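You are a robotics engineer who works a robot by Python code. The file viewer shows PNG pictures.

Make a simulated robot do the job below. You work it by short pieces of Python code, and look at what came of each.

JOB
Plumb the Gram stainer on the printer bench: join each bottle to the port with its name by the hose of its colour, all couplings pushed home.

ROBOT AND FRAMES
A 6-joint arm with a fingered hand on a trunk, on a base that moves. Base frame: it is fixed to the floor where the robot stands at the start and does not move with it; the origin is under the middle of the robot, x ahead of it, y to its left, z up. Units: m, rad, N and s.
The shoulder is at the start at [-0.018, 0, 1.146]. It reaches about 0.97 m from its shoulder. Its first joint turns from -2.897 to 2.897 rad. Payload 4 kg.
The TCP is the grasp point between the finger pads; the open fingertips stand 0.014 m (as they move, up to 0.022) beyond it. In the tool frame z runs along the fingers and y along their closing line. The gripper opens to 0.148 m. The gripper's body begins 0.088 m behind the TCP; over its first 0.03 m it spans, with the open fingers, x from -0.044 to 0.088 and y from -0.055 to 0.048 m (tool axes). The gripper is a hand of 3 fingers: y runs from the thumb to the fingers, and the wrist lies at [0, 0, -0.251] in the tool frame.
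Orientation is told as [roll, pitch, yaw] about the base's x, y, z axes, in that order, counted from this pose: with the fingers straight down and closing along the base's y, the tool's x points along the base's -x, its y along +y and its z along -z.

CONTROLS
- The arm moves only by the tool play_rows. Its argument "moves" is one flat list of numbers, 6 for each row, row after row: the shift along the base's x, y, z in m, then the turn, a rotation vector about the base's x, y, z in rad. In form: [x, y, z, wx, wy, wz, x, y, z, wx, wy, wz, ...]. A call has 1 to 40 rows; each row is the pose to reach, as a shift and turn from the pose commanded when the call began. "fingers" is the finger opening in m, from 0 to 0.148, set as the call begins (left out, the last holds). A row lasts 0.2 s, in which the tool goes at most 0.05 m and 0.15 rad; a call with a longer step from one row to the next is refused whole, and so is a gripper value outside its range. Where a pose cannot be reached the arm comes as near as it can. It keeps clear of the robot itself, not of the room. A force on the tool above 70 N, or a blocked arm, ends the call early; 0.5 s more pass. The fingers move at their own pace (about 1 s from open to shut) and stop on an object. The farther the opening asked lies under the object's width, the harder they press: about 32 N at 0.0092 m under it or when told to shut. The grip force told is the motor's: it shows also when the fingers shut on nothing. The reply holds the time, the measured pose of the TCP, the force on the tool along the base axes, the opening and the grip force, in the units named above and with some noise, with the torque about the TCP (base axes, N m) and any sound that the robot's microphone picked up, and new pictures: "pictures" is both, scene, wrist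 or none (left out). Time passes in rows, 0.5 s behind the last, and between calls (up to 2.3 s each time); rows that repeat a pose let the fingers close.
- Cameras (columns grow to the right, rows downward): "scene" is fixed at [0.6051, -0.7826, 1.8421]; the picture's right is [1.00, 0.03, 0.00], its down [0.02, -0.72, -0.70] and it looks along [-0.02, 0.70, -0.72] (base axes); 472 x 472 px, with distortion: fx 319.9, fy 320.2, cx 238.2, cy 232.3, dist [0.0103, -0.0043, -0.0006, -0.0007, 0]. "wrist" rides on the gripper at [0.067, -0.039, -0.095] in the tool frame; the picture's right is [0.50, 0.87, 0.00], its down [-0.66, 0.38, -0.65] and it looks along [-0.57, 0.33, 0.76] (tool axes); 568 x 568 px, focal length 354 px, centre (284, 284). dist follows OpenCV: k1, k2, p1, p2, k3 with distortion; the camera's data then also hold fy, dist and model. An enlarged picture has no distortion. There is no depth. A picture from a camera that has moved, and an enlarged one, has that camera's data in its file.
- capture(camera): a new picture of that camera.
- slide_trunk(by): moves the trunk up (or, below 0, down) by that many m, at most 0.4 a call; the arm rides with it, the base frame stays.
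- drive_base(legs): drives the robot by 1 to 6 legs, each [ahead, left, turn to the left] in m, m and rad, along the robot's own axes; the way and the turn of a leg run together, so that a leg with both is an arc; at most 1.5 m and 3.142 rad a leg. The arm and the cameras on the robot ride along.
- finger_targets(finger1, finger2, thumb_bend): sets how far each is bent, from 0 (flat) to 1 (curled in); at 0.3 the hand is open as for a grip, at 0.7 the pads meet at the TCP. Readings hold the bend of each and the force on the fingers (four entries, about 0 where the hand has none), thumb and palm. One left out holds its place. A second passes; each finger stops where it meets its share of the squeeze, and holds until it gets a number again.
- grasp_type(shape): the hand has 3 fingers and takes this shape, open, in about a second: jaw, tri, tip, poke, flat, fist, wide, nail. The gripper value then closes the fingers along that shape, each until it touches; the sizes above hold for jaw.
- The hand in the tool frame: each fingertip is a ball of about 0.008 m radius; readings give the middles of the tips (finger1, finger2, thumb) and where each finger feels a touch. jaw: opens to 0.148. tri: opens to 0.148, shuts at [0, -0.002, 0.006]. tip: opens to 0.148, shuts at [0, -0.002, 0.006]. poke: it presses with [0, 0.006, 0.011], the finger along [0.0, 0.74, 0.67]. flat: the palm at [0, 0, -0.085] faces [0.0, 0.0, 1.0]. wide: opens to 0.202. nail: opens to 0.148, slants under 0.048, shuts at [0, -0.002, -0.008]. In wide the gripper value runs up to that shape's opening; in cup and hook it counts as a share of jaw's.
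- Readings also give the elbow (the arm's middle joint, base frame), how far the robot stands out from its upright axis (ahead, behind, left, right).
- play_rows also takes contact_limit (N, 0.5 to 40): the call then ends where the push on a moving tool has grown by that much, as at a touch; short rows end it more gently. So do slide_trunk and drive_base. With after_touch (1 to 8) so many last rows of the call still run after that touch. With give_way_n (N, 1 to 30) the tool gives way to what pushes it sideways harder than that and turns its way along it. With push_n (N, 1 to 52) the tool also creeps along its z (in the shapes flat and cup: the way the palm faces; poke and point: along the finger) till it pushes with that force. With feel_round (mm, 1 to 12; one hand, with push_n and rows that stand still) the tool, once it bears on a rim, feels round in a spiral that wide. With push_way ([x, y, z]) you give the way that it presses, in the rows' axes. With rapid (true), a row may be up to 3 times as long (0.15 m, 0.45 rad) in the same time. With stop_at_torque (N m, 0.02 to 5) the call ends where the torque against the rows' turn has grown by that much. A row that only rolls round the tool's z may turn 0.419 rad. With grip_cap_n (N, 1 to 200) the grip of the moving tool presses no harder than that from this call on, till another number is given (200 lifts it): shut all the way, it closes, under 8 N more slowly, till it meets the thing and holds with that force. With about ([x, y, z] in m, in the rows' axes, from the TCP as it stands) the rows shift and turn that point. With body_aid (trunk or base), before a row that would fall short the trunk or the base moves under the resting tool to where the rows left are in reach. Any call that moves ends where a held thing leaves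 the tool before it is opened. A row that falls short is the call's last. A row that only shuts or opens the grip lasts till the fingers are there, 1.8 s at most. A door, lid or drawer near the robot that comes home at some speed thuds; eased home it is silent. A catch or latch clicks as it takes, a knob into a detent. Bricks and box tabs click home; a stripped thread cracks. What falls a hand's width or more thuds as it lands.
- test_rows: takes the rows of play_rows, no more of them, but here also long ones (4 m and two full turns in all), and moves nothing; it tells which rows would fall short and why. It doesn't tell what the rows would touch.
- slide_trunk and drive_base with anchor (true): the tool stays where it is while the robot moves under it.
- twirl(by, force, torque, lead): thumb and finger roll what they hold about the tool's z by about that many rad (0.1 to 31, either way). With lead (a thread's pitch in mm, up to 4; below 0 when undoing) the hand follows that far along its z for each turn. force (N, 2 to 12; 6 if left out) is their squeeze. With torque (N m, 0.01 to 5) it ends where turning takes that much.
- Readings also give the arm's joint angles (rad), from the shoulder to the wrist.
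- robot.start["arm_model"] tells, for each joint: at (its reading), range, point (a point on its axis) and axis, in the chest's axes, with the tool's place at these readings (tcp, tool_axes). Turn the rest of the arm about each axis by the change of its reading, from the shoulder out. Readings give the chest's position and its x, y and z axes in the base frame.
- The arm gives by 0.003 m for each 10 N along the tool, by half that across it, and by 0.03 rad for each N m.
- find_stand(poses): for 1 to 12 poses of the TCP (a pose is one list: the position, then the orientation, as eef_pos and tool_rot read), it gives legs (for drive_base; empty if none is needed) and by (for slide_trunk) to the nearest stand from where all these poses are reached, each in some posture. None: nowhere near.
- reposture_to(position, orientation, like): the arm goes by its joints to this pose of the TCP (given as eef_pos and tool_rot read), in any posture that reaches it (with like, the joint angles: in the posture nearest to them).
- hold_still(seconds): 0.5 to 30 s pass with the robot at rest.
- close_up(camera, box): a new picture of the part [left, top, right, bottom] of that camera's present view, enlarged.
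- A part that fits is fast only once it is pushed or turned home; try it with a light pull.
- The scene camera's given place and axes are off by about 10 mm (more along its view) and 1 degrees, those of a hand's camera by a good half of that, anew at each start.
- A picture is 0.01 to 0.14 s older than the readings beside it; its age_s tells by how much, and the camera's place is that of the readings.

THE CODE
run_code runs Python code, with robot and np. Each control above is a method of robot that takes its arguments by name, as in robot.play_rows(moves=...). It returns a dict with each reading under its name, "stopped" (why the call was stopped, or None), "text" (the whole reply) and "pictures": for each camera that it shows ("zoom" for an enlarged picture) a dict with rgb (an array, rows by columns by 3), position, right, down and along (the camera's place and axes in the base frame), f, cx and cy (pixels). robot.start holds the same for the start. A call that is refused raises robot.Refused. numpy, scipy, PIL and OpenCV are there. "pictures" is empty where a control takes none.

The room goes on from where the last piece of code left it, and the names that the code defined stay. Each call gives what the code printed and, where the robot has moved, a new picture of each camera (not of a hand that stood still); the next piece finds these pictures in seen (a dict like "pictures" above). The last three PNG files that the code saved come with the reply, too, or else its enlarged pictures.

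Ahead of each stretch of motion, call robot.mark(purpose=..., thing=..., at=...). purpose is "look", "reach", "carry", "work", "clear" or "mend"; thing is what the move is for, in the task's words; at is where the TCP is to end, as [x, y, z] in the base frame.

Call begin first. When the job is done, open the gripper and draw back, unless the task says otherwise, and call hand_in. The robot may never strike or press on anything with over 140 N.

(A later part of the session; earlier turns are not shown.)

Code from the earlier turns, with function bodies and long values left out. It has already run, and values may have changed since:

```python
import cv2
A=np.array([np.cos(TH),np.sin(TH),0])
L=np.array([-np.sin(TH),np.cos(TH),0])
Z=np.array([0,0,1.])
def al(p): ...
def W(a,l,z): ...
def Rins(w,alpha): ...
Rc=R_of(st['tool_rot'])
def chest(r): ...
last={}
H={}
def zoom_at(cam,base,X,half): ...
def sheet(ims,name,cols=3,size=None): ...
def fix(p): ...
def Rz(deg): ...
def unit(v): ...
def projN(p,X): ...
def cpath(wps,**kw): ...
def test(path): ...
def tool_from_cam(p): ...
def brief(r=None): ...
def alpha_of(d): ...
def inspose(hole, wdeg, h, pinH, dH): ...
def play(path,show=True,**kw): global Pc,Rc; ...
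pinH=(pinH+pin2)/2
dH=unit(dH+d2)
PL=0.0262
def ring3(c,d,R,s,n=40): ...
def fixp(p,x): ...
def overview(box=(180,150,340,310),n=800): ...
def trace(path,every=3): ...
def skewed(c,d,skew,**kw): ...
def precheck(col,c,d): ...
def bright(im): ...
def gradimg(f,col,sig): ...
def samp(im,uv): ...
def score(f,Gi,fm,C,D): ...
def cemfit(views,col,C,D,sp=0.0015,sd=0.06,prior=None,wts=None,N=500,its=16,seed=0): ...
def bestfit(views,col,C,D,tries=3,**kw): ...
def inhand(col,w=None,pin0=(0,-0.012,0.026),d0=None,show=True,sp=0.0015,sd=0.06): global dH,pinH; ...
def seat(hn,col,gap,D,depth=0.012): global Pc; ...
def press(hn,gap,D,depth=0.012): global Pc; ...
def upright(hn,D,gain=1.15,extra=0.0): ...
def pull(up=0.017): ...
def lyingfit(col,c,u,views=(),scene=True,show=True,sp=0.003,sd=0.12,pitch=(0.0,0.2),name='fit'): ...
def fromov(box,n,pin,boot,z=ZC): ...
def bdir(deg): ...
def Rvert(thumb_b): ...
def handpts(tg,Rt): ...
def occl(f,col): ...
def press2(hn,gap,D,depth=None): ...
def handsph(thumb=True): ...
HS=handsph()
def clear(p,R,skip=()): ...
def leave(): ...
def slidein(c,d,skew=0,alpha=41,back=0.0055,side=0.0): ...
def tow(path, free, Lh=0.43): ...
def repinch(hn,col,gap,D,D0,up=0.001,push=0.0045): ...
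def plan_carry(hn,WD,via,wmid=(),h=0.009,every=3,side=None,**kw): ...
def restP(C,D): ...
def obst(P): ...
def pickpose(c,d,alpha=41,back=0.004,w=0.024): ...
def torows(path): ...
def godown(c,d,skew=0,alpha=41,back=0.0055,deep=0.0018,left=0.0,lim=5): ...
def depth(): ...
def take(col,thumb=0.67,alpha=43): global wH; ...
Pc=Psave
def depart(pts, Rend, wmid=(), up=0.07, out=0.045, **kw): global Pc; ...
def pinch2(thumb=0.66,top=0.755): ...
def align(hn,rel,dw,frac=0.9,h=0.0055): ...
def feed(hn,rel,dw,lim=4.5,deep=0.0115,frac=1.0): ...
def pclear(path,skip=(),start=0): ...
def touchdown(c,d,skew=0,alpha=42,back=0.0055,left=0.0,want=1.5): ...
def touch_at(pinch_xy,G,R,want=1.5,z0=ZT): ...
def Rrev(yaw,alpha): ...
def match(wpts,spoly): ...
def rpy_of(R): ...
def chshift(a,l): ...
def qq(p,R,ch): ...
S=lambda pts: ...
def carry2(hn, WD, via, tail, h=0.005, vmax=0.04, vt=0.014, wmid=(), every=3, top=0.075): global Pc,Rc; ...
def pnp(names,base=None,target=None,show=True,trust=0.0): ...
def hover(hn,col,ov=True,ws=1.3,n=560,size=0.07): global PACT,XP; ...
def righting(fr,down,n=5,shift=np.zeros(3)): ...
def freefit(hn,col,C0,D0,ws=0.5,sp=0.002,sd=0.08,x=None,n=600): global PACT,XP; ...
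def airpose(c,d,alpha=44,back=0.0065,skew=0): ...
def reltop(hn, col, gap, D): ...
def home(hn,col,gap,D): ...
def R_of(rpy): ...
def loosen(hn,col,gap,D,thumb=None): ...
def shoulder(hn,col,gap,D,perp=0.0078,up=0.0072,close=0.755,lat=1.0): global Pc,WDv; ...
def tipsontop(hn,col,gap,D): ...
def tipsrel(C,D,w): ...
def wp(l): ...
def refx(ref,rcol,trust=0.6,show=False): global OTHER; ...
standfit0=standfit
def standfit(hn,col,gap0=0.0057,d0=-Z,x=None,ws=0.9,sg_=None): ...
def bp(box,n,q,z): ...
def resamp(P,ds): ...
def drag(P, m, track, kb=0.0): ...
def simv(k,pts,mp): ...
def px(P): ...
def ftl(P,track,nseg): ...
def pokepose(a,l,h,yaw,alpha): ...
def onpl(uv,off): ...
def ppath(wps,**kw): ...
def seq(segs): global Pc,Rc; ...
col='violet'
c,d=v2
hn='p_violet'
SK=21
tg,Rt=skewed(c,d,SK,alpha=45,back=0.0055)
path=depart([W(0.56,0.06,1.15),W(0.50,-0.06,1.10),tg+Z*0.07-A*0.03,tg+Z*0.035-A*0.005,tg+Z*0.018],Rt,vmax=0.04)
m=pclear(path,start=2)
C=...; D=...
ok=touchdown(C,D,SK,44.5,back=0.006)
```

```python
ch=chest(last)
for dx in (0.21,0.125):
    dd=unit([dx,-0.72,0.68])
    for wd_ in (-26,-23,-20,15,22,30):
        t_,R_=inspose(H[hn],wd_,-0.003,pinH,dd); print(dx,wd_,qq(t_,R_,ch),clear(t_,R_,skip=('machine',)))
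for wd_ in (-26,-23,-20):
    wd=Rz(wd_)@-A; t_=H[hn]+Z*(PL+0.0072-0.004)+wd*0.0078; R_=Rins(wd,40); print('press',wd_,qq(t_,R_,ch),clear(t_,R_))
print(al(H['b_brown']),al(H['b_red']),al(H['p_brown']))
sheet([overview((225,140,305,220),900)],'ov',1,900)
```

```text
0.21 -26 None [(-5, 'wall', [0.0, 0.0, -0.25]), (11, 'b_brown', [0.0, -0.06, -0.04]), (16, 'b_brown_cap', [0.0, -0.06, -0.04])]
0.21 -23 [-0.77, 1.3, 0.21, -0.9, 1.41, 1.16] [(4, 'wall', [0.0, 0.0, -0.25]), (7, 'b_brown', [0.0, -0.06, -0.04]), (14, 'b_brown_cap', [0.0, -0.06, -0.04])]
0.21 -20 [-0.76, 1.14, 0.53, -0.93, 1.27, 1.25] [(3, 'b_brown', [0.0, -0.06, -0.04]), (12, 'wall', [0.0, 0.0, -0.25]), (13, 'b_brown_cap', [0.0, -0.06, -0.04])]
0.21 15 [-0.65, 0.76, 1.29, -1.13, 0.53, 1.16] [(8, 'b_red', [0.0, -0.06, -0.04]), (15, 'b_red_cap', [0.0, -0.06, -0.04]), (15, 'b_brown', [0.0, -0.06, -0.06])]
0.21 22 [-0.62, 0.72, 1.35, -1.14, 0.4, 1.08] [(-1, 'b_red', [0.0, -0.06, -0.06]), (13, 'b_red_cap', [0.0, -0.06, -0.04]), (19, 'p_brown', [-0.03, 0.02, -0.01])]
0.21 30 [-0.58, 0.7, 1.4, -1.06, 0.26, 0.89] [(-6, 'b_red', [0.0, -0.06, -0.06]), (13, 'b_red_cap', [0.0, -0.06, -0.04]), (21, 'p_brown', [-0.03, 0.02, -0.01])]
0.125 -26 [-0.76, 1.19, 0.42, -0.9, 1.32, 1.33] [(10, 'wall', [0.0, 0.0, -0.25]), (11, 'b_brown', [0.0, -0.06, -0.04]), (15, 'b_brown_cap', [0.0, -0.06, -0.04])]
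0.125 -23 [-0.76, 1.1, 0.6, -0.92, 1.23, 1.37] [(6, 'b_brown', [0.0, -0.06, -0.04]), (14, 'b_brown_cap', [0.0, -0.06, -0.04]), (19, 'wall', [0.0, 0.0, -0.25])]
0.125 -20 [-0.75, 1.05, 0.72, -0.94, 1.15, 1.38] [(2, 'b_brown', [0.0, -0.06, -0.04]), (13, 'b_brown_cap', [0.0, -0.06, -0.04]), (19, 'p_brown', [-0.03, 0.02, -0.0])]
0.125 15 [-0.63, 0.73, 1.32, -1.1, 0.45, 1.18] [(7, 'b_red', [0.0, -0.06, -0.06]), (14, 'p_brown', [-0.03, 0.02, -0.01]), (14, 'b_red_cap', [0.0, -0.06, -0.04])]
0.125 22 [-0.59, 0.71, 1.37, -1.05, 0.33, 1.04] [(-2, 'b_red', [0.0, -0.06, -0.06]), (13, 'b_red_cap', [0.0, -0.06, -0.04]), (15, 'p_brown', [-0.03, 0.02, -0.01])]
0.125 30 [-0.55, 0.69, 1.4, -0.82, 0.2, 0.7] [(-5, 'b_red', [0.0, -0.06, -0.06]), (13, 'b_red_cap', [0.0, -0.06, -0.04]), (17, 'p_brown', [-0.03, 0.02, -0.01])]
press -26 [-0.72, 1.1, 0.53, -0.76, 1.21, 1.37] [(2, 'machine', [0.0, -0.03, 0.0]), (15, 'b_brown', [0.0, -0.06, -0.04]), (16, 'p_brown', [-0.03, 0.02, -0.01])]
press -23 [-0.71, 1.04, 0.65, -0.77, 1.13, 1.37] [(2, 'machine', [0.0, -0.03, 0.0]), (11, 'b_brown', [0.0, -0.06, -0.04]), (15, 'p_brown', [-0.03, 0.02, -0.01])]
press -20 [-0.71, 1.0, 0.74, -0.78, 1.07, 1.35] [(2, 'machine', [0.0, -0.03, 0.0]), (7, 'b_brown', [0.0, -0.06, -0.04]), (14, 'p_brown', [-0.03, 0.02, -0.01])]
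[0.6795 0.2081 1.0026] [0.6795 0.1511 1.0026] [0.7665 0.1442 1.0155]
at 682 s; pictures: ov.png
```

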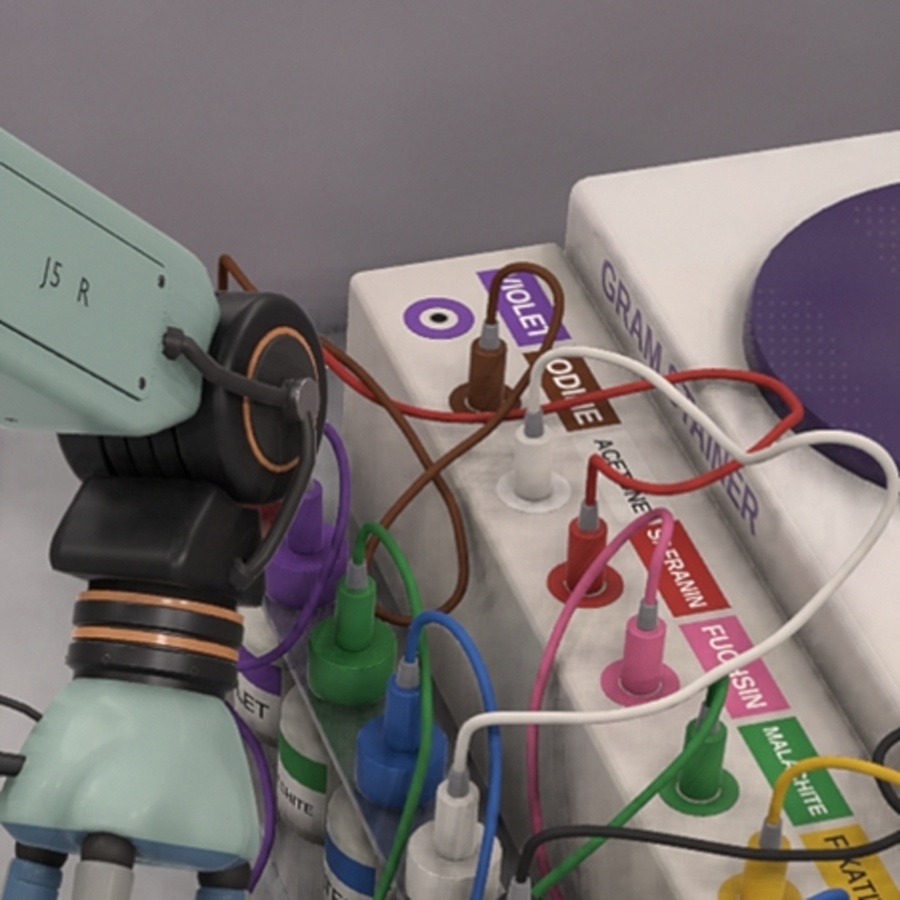

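```python
for wd_ in (8,10,12,14):
    for dx in (0.21,0.14):
        t_,R_=inspose(H[hn],wd_,-0.003,pinH,unit([dx,-0.72,0.68])); print(dx,wd_,qq(t_,R_,ch),clear(t_,R_,skip=('machine',)))
    wd=Rz(wd_)@-A; t_=H[hn]+Z*(PL+0.0072-0.004)+wd*0.0078; R_=Rins(wd,40); print('  press',wd_,qq(t_,R_,ch),clear(t_,R_,skip=('machine',)))
WD=12
tg,Rt,path=plan_carry(hn,WD,[W(0.52,-0.09,1.10),W(0.55,-0.04,1.22),W(0.66,0.05,1.28),W(0.755,0.17,1.22)],h=0.075,vmax=0.038); test(path); pclear(path,start=1)
sheet([overview((225,140,305,220),300)],'ov',1,300)
```

```text
0.21 8 [-0.69, 0.8, 1.21, -1.1, 0.66, 1.22] [(5, 'b_brown', [0.0, -0.06, -0.06]), (14, 'b_brown_cap', [0.0, -0.06, -0.04]), (18, 'b_red', [0.0, -0.06, -0.04])]
0.14 8 [-0.67, 0.77, 1.25, -1.09, 0.59, 1.26] [(6, 'b_brown', [0.0, -0.06, -0.06]), (14, 'b_brown_cap', [0.0, -0.06, -0.04]), (14, 'p_brown', [-0.03, 0.02, -0.01])]
  press 8 [-0.62, 0.78, 1.17, -0.7, 0.57, 0.96] [(3, 'b_brown', [0.0, -0.06, -0.04]), (13, 'p_brown', [-0.03, 0.02, -0.01]), (21, 'b_brown_cap', [0.0, -0.05, -0.03])]
0.21 10 [-0.68, 0.78, 1.24, -1.11, 0.62, 1.21] [(8, 'b_brown', [0.0, -0.06, -0.06]), (15, 'b_red', [0.0, -0.06, -0.04]), (15, 'b_brown_cap', [0.0, -0.06, -0.04])]
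0.14 10 [-0.66, 0.76, 1.27, -1.1, 0.56, 1.24] [(9, 'b_brown', [0.0, -0.06, -0.06]), (14, 'b_red', [0.0, -0.06, -0.04]), (14, 'p_brown', [-0.03, 0.02, -0.01])]
  press 10 [-0.61, 0.77, 1.18, -0.67, 0.54, 0.91] [(6, 'b_brown', [0.0, -0.06, -0.04]), (13, 'p_brown', [-0.03, 0.02, -0.01]), (20, 'b_red', [0.0, -0.06, -0.04])]
0.21 12 [-0.67, 0.77, 1.26, -1.12, 0.58, 1.19] [(11, 'b_brown', [0.0, -0.06, -0.06]), (12, 'b_red', [0.0, -0.06, -0.04]), (16, 'b_red_cap', [0.0, -0.06, -0.04])]
0.14 12 [-0.65, 0.75, 1.29, -1.1, 0.52, 1.22] [(12, 'b_red', [0.0, -0.06, -0.04]), (12, 'b_brown', [0.0, -0.06, -0.06]), (14, 'p_brown', [-0.03, 0.02, -0.01])]
  press 12 [-0.6, 0.76, 1.2, -0.64, 0.51, 0.85] [(9, 'b_brown', [0.0, -0.06, -0.04]), (14, 'p_brown', [-0.03, 0.02, -0.01]), (17, 'b_red', [0.0, -0.06, -0.04])]
0.21 14 [-0.66, 0.76, 1.28, -1.13, 0.54, 1.17] [(10, 'b_red', [0.0, -0.06, -0.04]), (14, 'b_brown', [0.0, -0.06, -0.06]), (15, 'b_red_cap', [0.0, -0.06, -0.04])]
0.14 14 [-0.64, 0.74, 1.31, -1.1, 0.48, 1.19] [(9, 'b_red', [0.0, -0.06, -0.04]), (15, 'p_brown', [-0.03, 0.02, -0.01]), (15, 'b_red_cap', [0.0, -0.06, -0.04])]
  press 14 [-0.59, 0.76, 1.21, -0.61, 0.49, 0.79] [(11, 'b_brown', [0.0, -0.06, -0.04]), (14, 'p_brown', [-0.03, 0.02, -0.01]), (14, 'b_red', [0.0, -0.06, -0.04])]
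goal [-0.67  0.73  1.06 -0.77  0.78  0.8 ]
0 [ 0.547 -0.086  0.922] wr [0.63 0.07 1.1 ] [-0.44  0.9   1.35 -0.49  1.49 -0.42] 
3 [ 0.539 -0.087  1.012] wr [0.59 0.06 1.2 ] [-0.46  0.65  1.51 -0.5   1.46 -0.38] 
6 [ 0.528 -0.078  1.122] wr [0.52 0.05 1.34] [-0.51  0.32  1.67 -0.54  1.37 -0.23] 
9 [ 0.555 -0.04   1.206] wr [0.48 0.05 1.43] [-0.57  0.15  1.64 -0.58  1.25 -0.02] 
12 [0.622 0.019 1.258] wr [0.49 0.07 1.46] [-0.61  0.19  1.49 -0.65  1.1   0.25] 
15 [0.699 0.099 1.255] wr [0.53 0.12 1.44] [-0.64  0.38  1.27 -0.7   0.95  0.5 ] 
18 [0.755 0.179 1.202] wr [0.57 0.18 1.38] [-0.67  0.62  1.06 -0.75  0.83  0.71] 
21 [0.757 0.199 1.123] wr [0.58 0.2  1.31] [-0.67  0.73  1.06 -0.77  0.78  0.8 ] 
22 rows: every row is in reach
least room [((25, 'base', [-0.06, 0.03, -0.04]), 1), ((33, 'plate', [-0.06, 0.03, -0.04]), 2), ((51, 'b_white_cap', [-0.06, 0.03, -0.04]), 3)]
at 682 s; pictures: scene, wrist, ov.png
```

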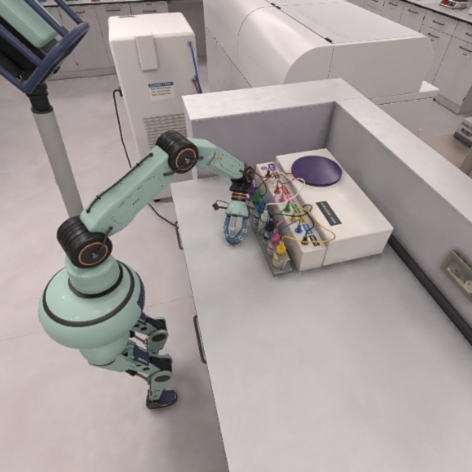

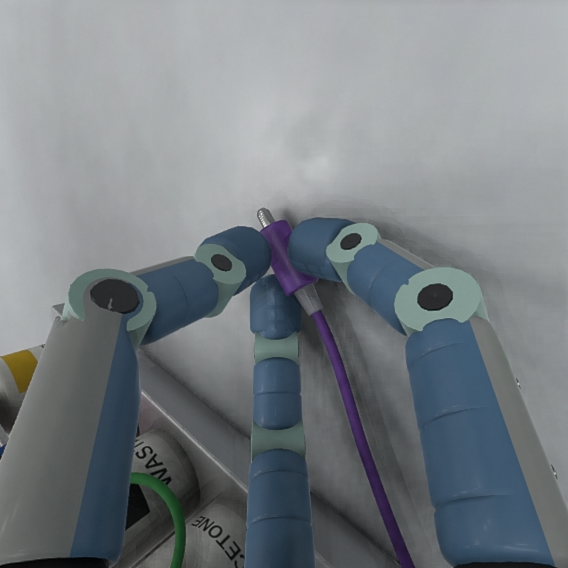

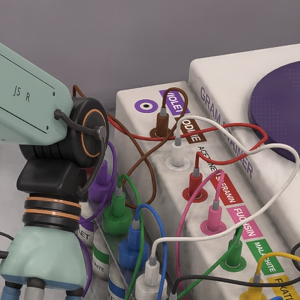

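```python
tg,Rt,path=plan_carry(hn,WD,[W(0.52,-0.09,1.12),W(0.55,-0.04,1.27),W(0.68,0.03,1.34),W(0.77,0.14,1.24)],h=0.075,vmax=0.04); t=test(path); m=pclear(path,start=1)
if 'every row' in t and m>20:
    robot.mark(purpose='carry',thing='violet hose coupling to the VIOLET port',at=[float(v) for v in tg])
    r=play(path); brief()
    im=inhand(col,pin0=pinH,d0=dH,show=False,sp=0.001); depth()
    sheet([overview((220,120,330,230),900),cv2.resize(im,(600,600))],'ov',2,900)
```

```text
goal [-0.67  0.73  1.06 -0.77  0.78  0.8 ]
0 [ 0.547 -0.086  0.922] wr [0.63 0.07 1.1 ] [-0.44  0.9   1.35 -0.49  1.49 -0.42] 
3 [ 0.539 -0.087  1.014] wr [0.59 0.06 1.21] [-0.46  0.65  1.51 -0.5   1.46 -0.38] 
6 [ 0.527 -0.082  1.128] wr [0.53 0.05 1.34] [-0.5   0.31  1.66 -0.53  1.39 -0.26] 
9 [ 0.544 -0.054  1.225] wr [0.47 0.04 1.45] [-0.56  0.1   1.65 -0.57  1.29 -0.09] 
12 [ 0.599 -0.014  1.295] wr [0.47 0.04 1.5 ] [-0.58  0.09  1.51 -0.62  1.16  0.14] 
15 [0.689 0.047 1.315] wr [0.52 0.08 1.5 ] [-0.59  0.26  1.29 -0.68  1.    0.41] 
18 [0.751 0.121 1.256] wr [0.57 0.14 1.43] [-0.61  0.5   1.11 -0.73  0.88  0.61] 
21 [0.759 0.191 1.168] wr [0.58 0.19 1.34] [-0.67  0.67  1.07 -0.77  0.79  0.78] 
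23 [0.757 0.199 1.123] wr [0.58 0.2  1.31] [-0.67  0.73  1.06 -0.77  0.78  0.8 ] 
24 rows: every row is in reach
least room [((25, 'base', [-0.06, 0.03, -0.04]), 1), ((33, 'plate', [-0.06, 0.03, -0.04]), 2), ((52, 'b_white_cap', [-0.06, 0.03, -0.04]), 3)]
t 686.7 stop None pos [0.6662 0.4133 1.1211] al [0.7586 0.1978 1.1211] rpy [0.729, -0.214, -1.063] F [0.0, 0.1, -0.2] w 0.0066 gf 5.1
 bend [0.67, 0.67, 0.67] ff [4.9, 4.9, 0.0, 0.0, 0.1, 0.0] tq [-0.01, 0.02, 0.01] 
 tips(grip) [[0.0129, 0.0032, 0.005], [-0.0122, 0.0026, 0.0079], [0.0002, -0.0143, 0.0057]]
 touch(grip) [[0.008, 0.0047, 0.0081], [-0.0065, 0.0041, 0.0079], None]
in hand: pin [ 0.0064 -0.0143  0.0255] d [ 0.2168 -0.7344  0.6431] alpha 48.8 scores [47.8, 47.7, 47.7] spread 0.0
tips above the axis (mm) [3.9 2.1] from the rear [8.2 5.1]
at 687 s; pictures: scene, wrist, ov.png
```

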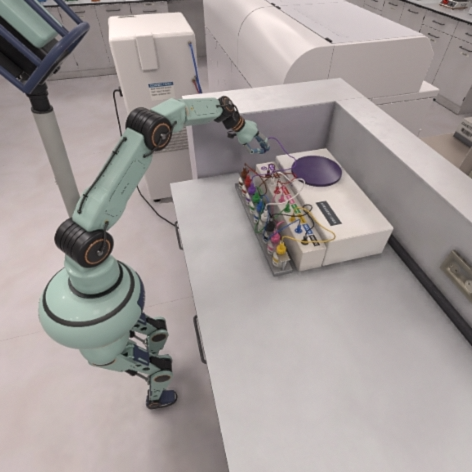

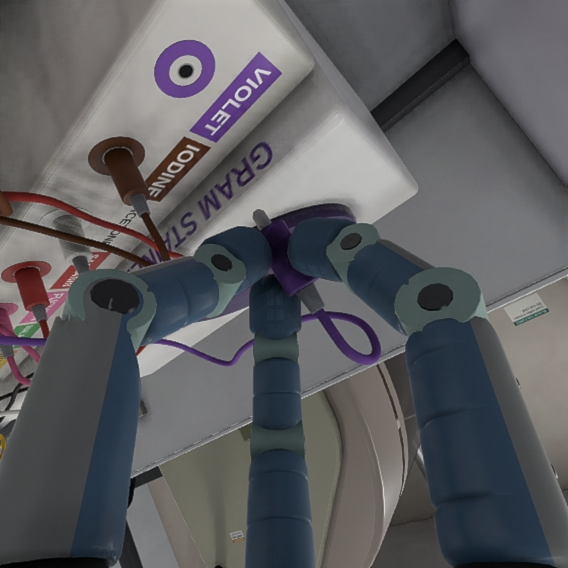

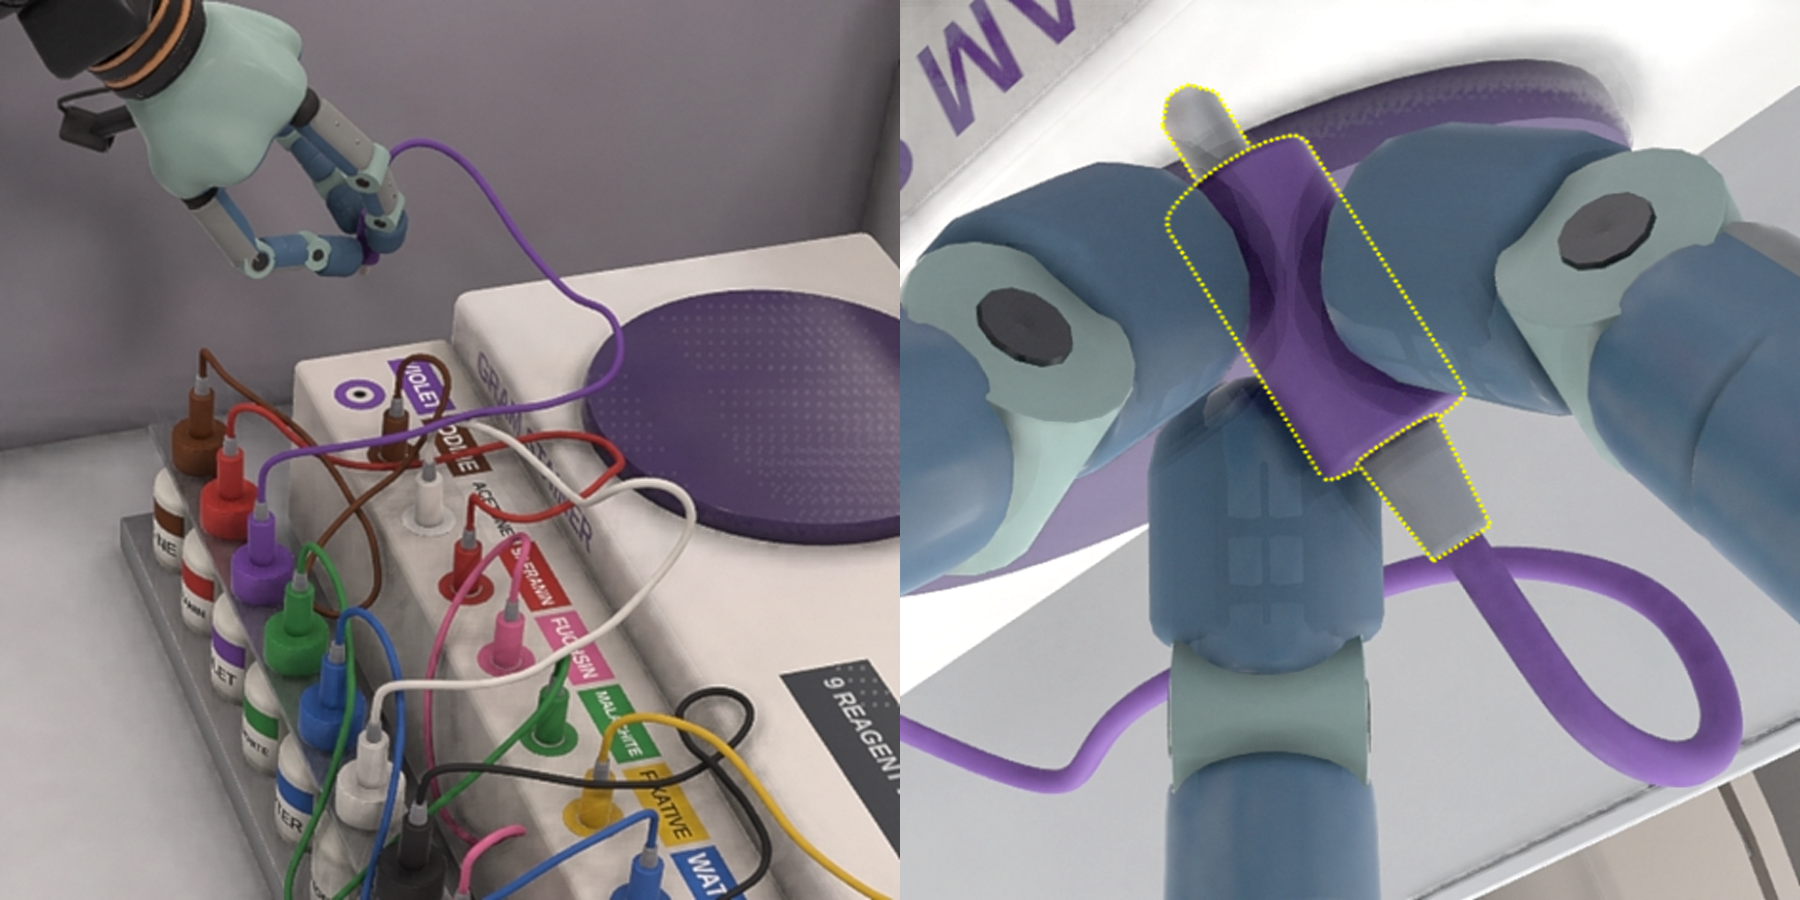

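```python
dE=unit(dH+np.array([-0.025,0.022,0.03])); print(alpha_of(dE))
tg,Rt=inspose(H[hn],WD,0.0075,pinH,dE)
path=cpath([(tg+Z*0.05,Rt),(tg+Z*0.02,Rt),(tg,Rt)],vmax=0.016); test(path); m=pclear(path); print([clear(p,R,skip=('machine',))[0][:2] for p,R in path])
robot.mark(purpose='carry',thing='violet hose coupling to the VIOLET port',at=[float(v) for v in tg])
r=play(path); brief()
OTHER=['brown']; MAN=[]
rel,dw=hover(hn,col); depth()
```

```text
46.6231915100315
6 rows: every row is in reach
least room [((10, 'machine', [0.0, -0.03, 0.0]), 5), ((13, 'b_brown', [0.0, -0.06, -0.04]), 4), ((17, 'b_brown', [0.0, -0.06, -0.04]), 3)]
[(55, 'p_brown'), (40, 'b_brown'), (27, 'b_brown'), (17, 'b_brown'), (13, 'b_brown'), (13, 'b_brown')]
t 688.2 stop None pos [0.6658 0.4114 1.0546] al [0.7577 0.1961 1.0546] rpy [0.811, -0.193, -1.062] F [0.3, 0.3, 0.1] w 0.0066 gf 4.7
 bend [0.67, 0.67, 0.67] ff [4.9, 5.1, 0.0, 0.0, 0.1, 0.1] tq [-0.02, 0.01, -0.05] 
 tips(grip) [[0.0129, 0.0032, 0.005], [-0.0122, 0.0026, 0.0079], [0.0002, -0.0143, 0.0057]]
 touch(grip) [[0.0068, 0.0041, 0.0079], [-0.0067, 0.0034, 0.008], None]
in hand: pin [ 0.0062 -0.0142  0.0255] d [ 0.2109 -0.7333  0.6464] alpha 48.6 scores [44.4, 44.4, 44.4] spread 0.0
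pnp [('p_violet', 16, [-2.6, -1.4])] prior [-0.   1.9  0.6] shift [0.2 1.6 1.1] res 0.4
wrist only: pin-hole mm [ 0.3 -1.7 10.4] lean [2.4 0.1] actual-cmd [ 0.2 -1.6  0.1]
both views: pin-hole mm [ 0.6 -1.7 10.3] lean [2.7 0. ] [73.1, 73.1]
tips above the axis (mm) [3.9 2.1] from the rear [8.3 5.3]
at 688 s; pictures: scene, wrist, fit.png
```

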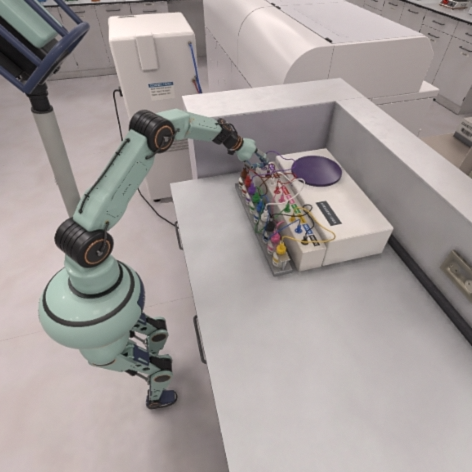

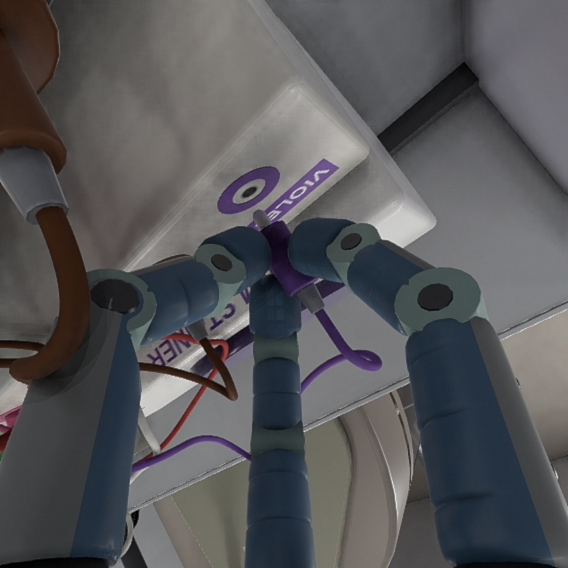

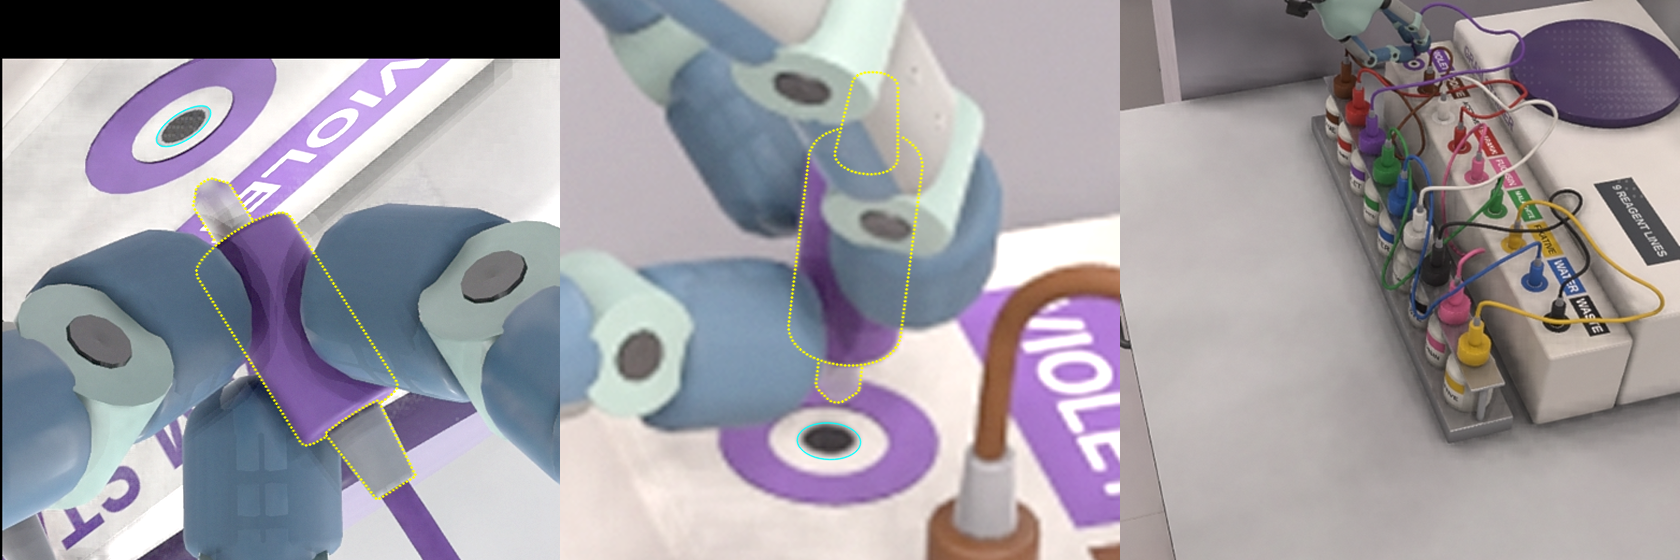

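```python
robot.mark(purpose='work',thing='violet coupling into the VIOLET port',at=[float(v) for v in Pc-Z*0.013])
align(hn,rel,dw,frac=0.3,h=0.0058)
rel,dw=hover(hn,col,ov=False); depth()
```

```text
in hand: pin [ 0.0058 -0.014   0.0261] d [ 0.2105 -0.7307  0.6494] alpha 48.4 scores [45.1, 45.0, 45.0] spread 0.2
pnp [] prior [-0.7  1.   0.8] shift [-0.7  1.   0.8] res 0.0
wrist only: pin-hole mm [0.7 0.8 5.1] lean [ 1.5 -0.2] actual-cmd [ 0.5 -0.7 -0.5]
both views: pin-hole mm [0.9 0.9 5.1] lean [ 1.1 -0.3] [67.8, 67.8]
tips above the axis (mm) [4.3 2.6] from the rear [8.1 5.2]
at 689 s; pictures: scene, wrist, fit.png
```

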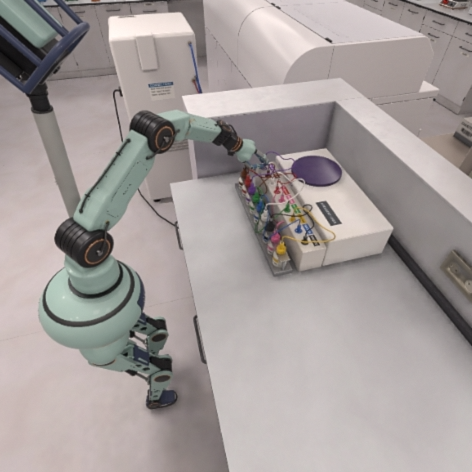

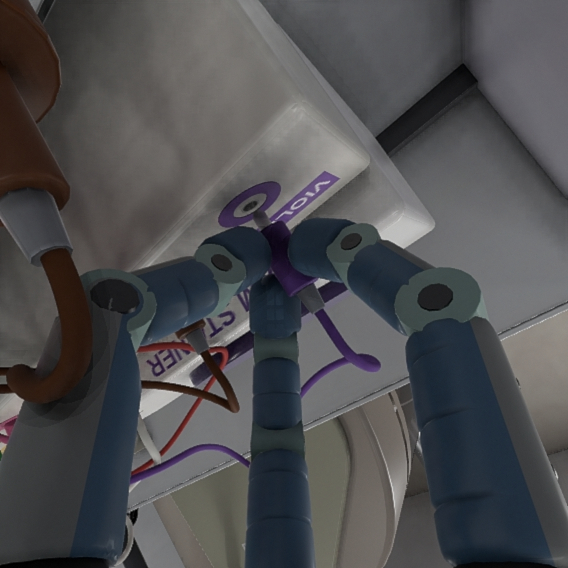

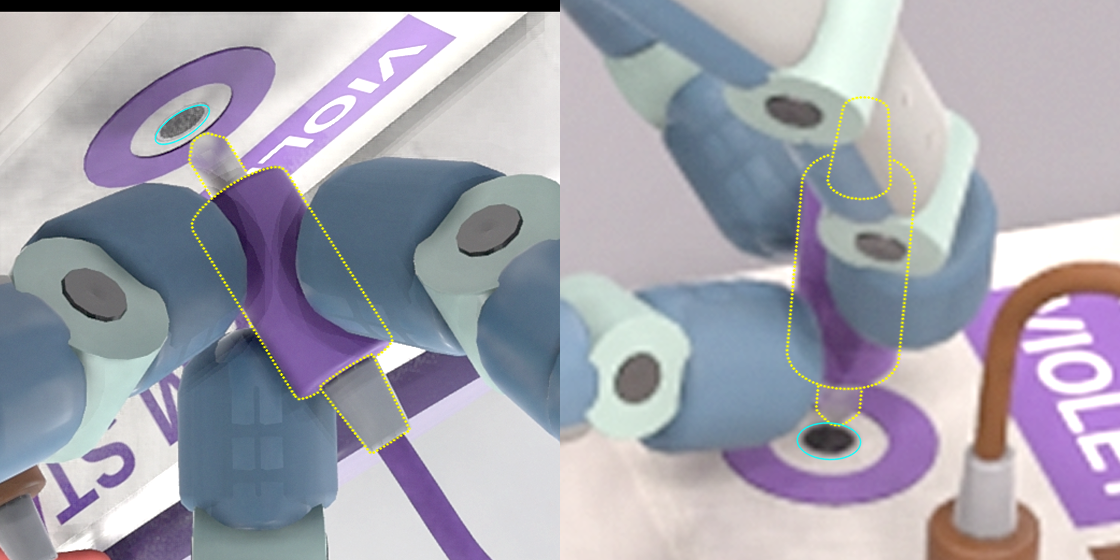

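```python
REF=('b_brown','brown')
rel=np.array([0.0008,0.0007,0.0051])
base=feed(hn,rel,dw,frac=0.0,lim=6.2); brief()
zc=robot.close_up(camera='wrist',box=[205,170,305,270])['pictures']['zoom']; base_=robot.capture(camera='wrist')['pictures']['wrist']
x=np.r_[0.6*(Pc-tool_from_cam(base_)[0]),0,0,0]; f=fixp(zc,x); im=zc['rgb'].copy()
for rr in (0.004,0.007,0.0135): cv2.polylines(im,[np.round((projN(f,ring3(H[hn],Z,rr,0))-0.5)*16).astype(np.int32)],True,(0,255,255),1,cv2.LINE_AA,4)
gap,D=standfit(hn,col,0.005,x=x); sheet([im],'ring',1,700)
```

```text
fed: ball centre 4.6 mm below the mouth F [0.2, 0.7, 2.3] ff [5.5, 4.5, 0.1, 0.1, 0.0, 0.0] stop stopped in row 10: the force on the tool changed b None
 bend [0.67, 0.67, 0.67] ff [5.5, 4.5, 0.1, 0.1, 0.0, 0.0] tq [-0.03, 0.09, -0.01] 
 tips(grip) [[0.0121, 0.0063, 0.006], [-0.0122, 0.0026, 0.0079], [0.0002, -0.0143, 0.0057]]
 touch(grip) [[0.0052, 0.0062, 0.0074], [-0.0074, 0.0042, 0.0091], None]
  ["stopped in row 10: the force on the tool changed by as much as was asked; the commanded pose now lies on the row's line, as far along as the tool got"]
gap 4.7 mm lean deg (x,y) [5.8 2.1] axis off [ 0.1 -0.7  0. ] scores [55.8, 55.3] actual-cmd [ 0.4 -0.1 -0.3]
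at 692 s; pictures: scene, wrist, fit.png, ring.png
```

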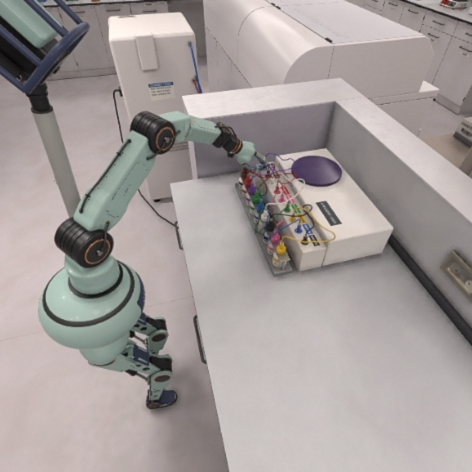

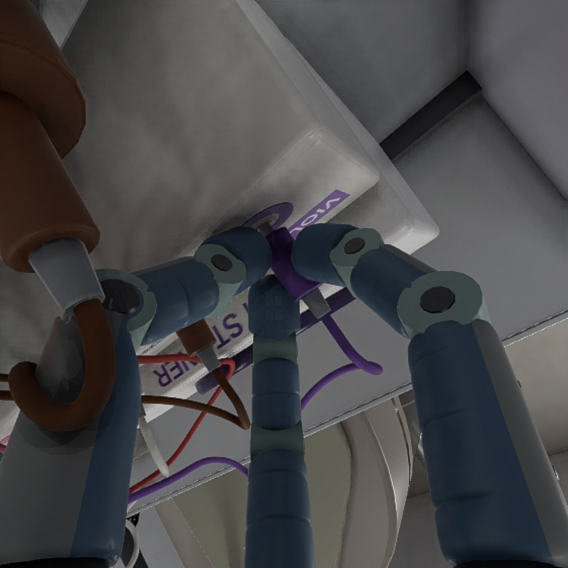

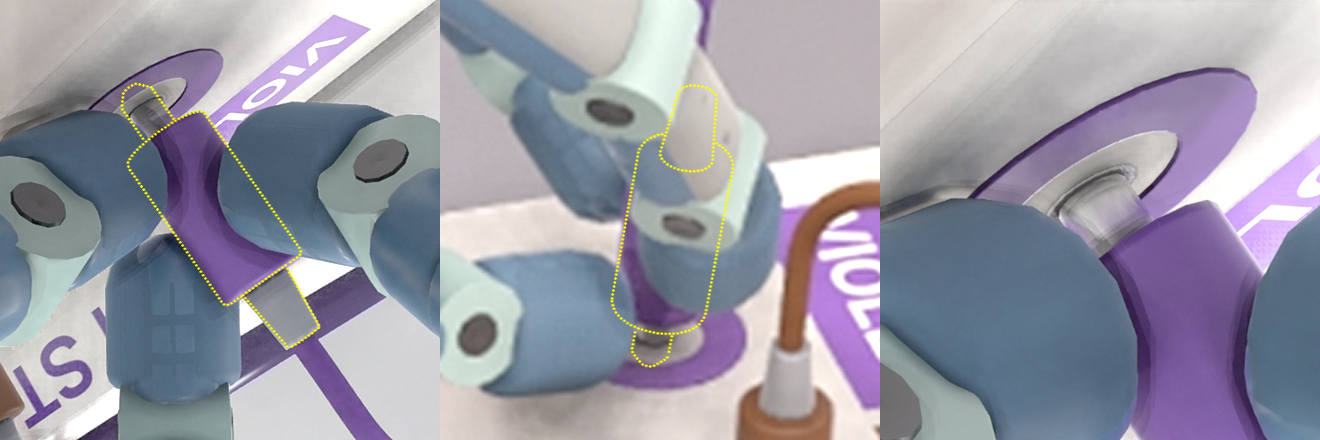

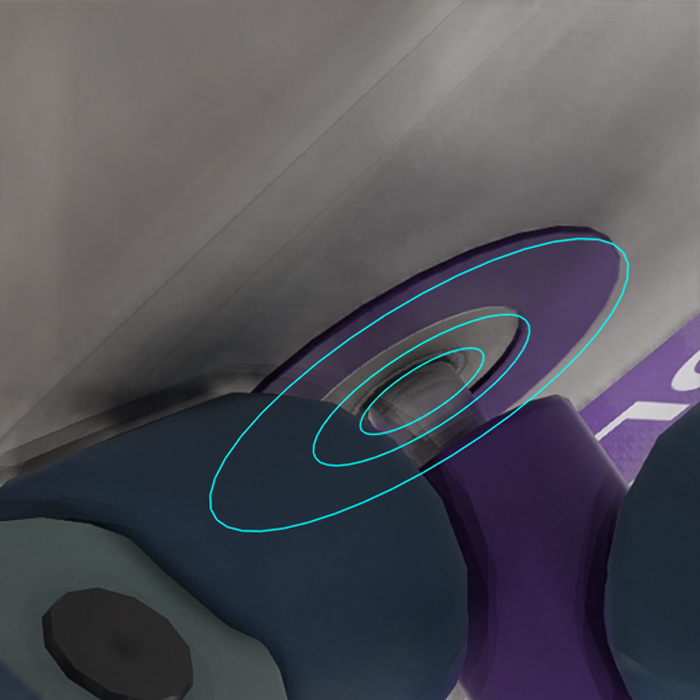

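```python
def ringx(show=False):
    # camera shift from the violet ring's outer edge
    base=robot.capture(camera='wrist')['pictures']['wrist']; X0=0.6*(Pc-tool_from_cam(base)[0]); X=H['p_violet']
    p=zoom_at('wrist',fix(base),X,110); f=fix(p); im=cv2.GaussianBlur(p['rgb'].astype(np.float32),(0,0),1.5)
    vi=(im[...,2]-im[...,1])/(im.sum(2)/3+8)
    from scipy.ndimage import map_coordinates as mc
    def sc(dx):
        s=0
        for r_in,r_out,sgn in ((0.0128,0.0142,1),(0.0077,0.0063,1)):
            a=projN(f,ring3(X-dx,Z,r_in,0)); b=projN(f,ring3(X-dx,Z,r_out,0))
            s+=np.clip(mc(vi,[a[:,1]-.5,a[:,0]-.5],order=1)-mc(vi,[b[:,1]-.5,b[:,0]-.5],order=1),-0.1,0.3).mean()
        return s
    e=unit(X-f['position']); u=unit(np.cross(e,Z)); v=np.cross(u,e); g=np.arange(-0.003,0.00301,0.00015)
    best=max(((sc(X0+u*a+v*b)-2000*(a*a+b*b),a,b) for a in g for b in g)); x=np.r_[X0+u*best[1]+v*best[2],0,0,0]
    print('ring shift',np.round(x[:3]*1000,1),'prior',np.round(X0*1000,1),'score %.2f'%best[0])
    if show:
        f2=fixp(p,x); o=p['rgb'].copy()
        for rr in (0.004,0.007,0.0135): cv2.polylines(o,[np.round((projN(f2,ring3(X,Z,rr,0))-0.5)*16).astype(np.int32)],True,(0,255,255),1,cv2.LINE_AA,4)
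        sheet([o],'ring',1,600)
    return x
x=ringx(True)
def standfit(hn,col,gap0=0.0057,d0=-Z,x=None,ws=0.7,sg_=None):
    return standfit0(hn,col,gap0,d0,x=ringx(True) if x is None else x,ws=ws,sg_=sg_)
gap,D=standfit(hn,col,0.005,D,x=x)
```

```text
ring shift [-0.4  0.2  1.1] prior [-0.6  0.2  0.4] score 0.28
gap 5.4 mm lean deg (x,y) [6.8 1.9] axis off [-0.2 -0.7  0. ] scores [52.7, 52.6] actual-cmd [ 0.6 -0.2  0.5]
at 692 s; pictures: ring.png, fit.png
```

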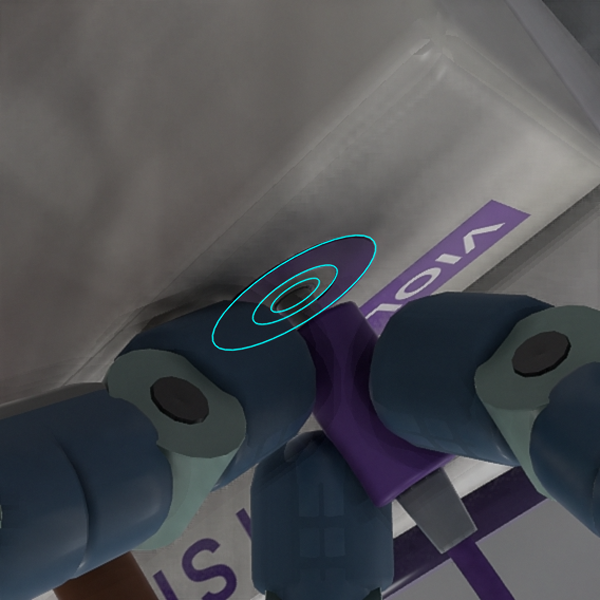

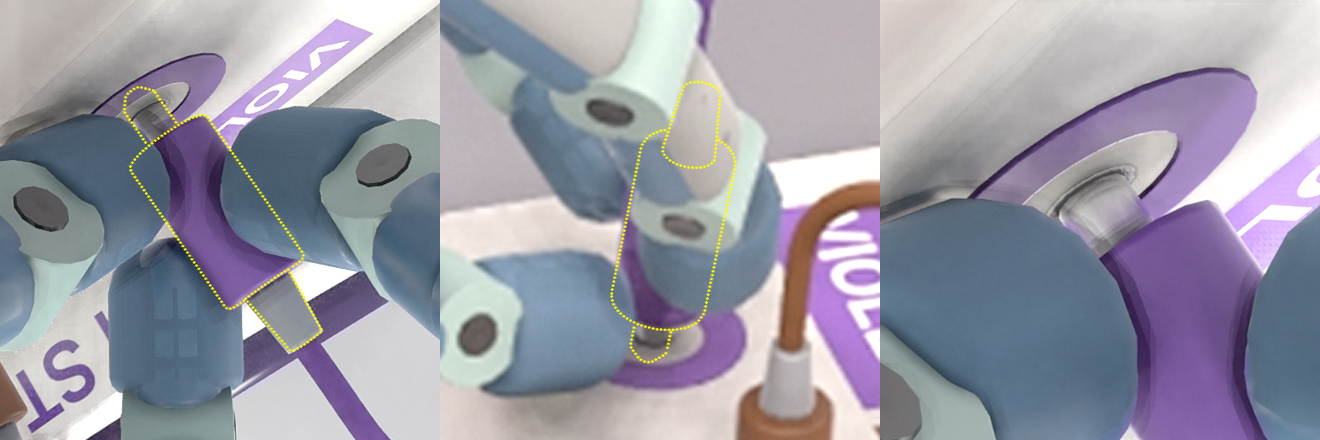

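```python
inhand(col,pin0=pinH,d0=dH,show=False,sp=0.0015); depth(); Dh=R_of(last['tool_rot'])@dH; print('lean by hand',np.round(np.degrees(-Dh[:2]),1))
ln=0.5*(-Dh[:2]-D[:2]); sh=-np.r_[ln,0]*0.021; print(np.round(sh*1000,1))
P0=Pc.copy()
pth=[(P0+sh*min(1,t/0.0015)-Z*t,Rc) for t in (0.0005,0.001,0.002,0.003,0.004,0.005)]
r=play(pth,contact_limit=4.5,show=False); print(np.round((Pc-P0)*1000,1),r['force'],r['stopped']); brief()
gap,D=standfit(hn,col,0.005,-Z)
```

```text
in hand: pin [ 0.0039 -0.0119  0.0251] d [ 0.1729 -0.753   0.6349] alpha 49.9 scores [41.6, 41.6, 41.5] spread 0.1
tips above the axis (mm) [2.8 3.8] from the rear [8.5 8.2]
lean by hand [1.7 2.5]
[-1.6 -0.8 -0. ]
[-1.  -1.1 -0.7] [-0.1, 0.1, 3.2] stopped in row 6: the force on the tool changed by as much as was asked; the commanded pose now lies on the row's line, as far along as the tool got
 bend [0.67, 0.67, 0.67] ff [5.4, 4.6, 0.0, 0.1, 0.0, 0.0] tq [-0.01, 0.05, -0.01] 
 tips(grip) [[0.0109, 0.0067, 0.0059], [-0.0122, 0.0026, 0.0079], [0.0008, -0.0123, 0.006]]
 touch(grip) [[0.0058, 0.0067, 0.0085], [-0.0064, 0.0055, 0.0095], None]
  ["stopped in row 6: the force on the tool changed by as much as was asked; the commanded pose now lies on the row's line, as far along as the tool got"]
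ring shift [0.4 0.5 0.7] prior [0.3 0.4 0.5] score 0.28
gap 5.2 mm lean deg (x,y) [ 1.1 -0.9] axis off [ 0.7 -0.5 -0. ] scores [52.3, 52.2] actual-cmd [-0.2 -0.1 -0.2]
at 694 s; pictures: scene, wrist, ring.png, fit.png
```

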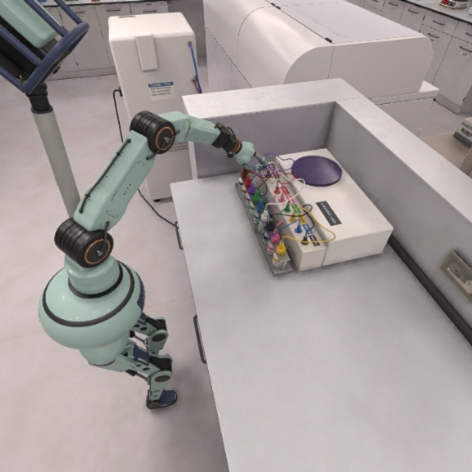

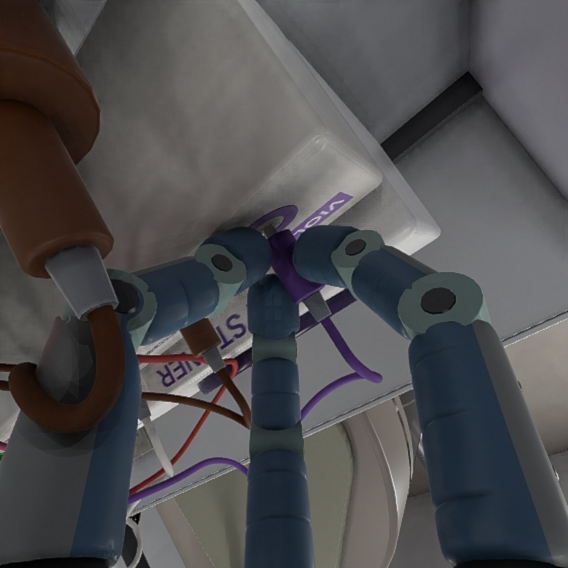

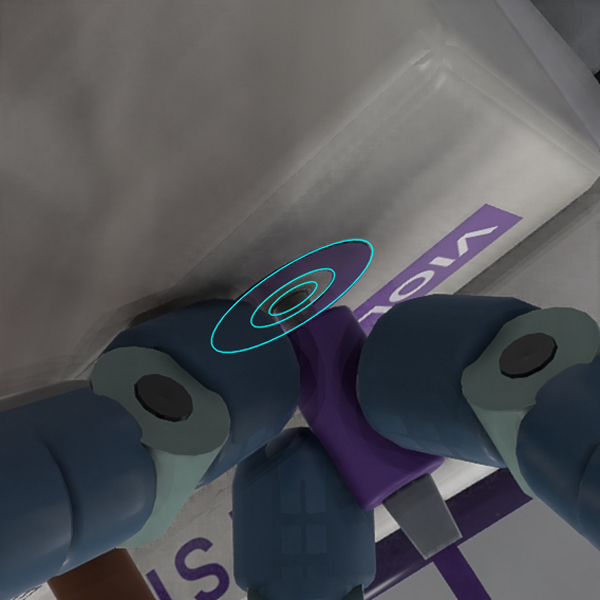

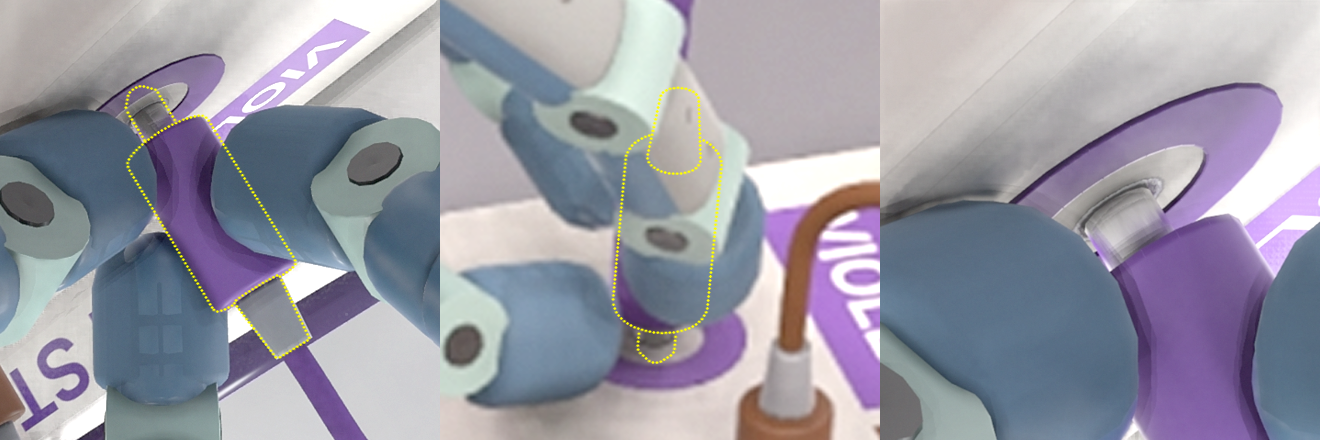

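```python
good,gap,D=loosen(hn,col,gap,D); print(good)
wd=Rz(WD)@-A; G=Rc; print('hand heading',np.degrees(np.arctan2(*(unit(np.cross(Z,G[:,0]))*np.sign(unit(np.cross(Z,G[:,0]))@-G[:,2])@np.c_[-L,-A]))))
```

```text
loose: F [-0.2, 0.1, 1.4] ff [0.0, 0.0, 0.1, 0.0, 0.1, 0.1]
ring shift [-0.3 -0.7  1.4] prior [-0.2 -0.2  1.4] score 0.29
gap 5.3 mm lean deg (x,y) [0.  1.2] axis off [ 1. -1.  0.] scores [60.7, 60.7] actual-cmd [ 0.1 -0.3 -1. ]
True
hand heading 11.665403259541169
at 695 s; pictures: scene, wrist, ring.png, fit.png
```

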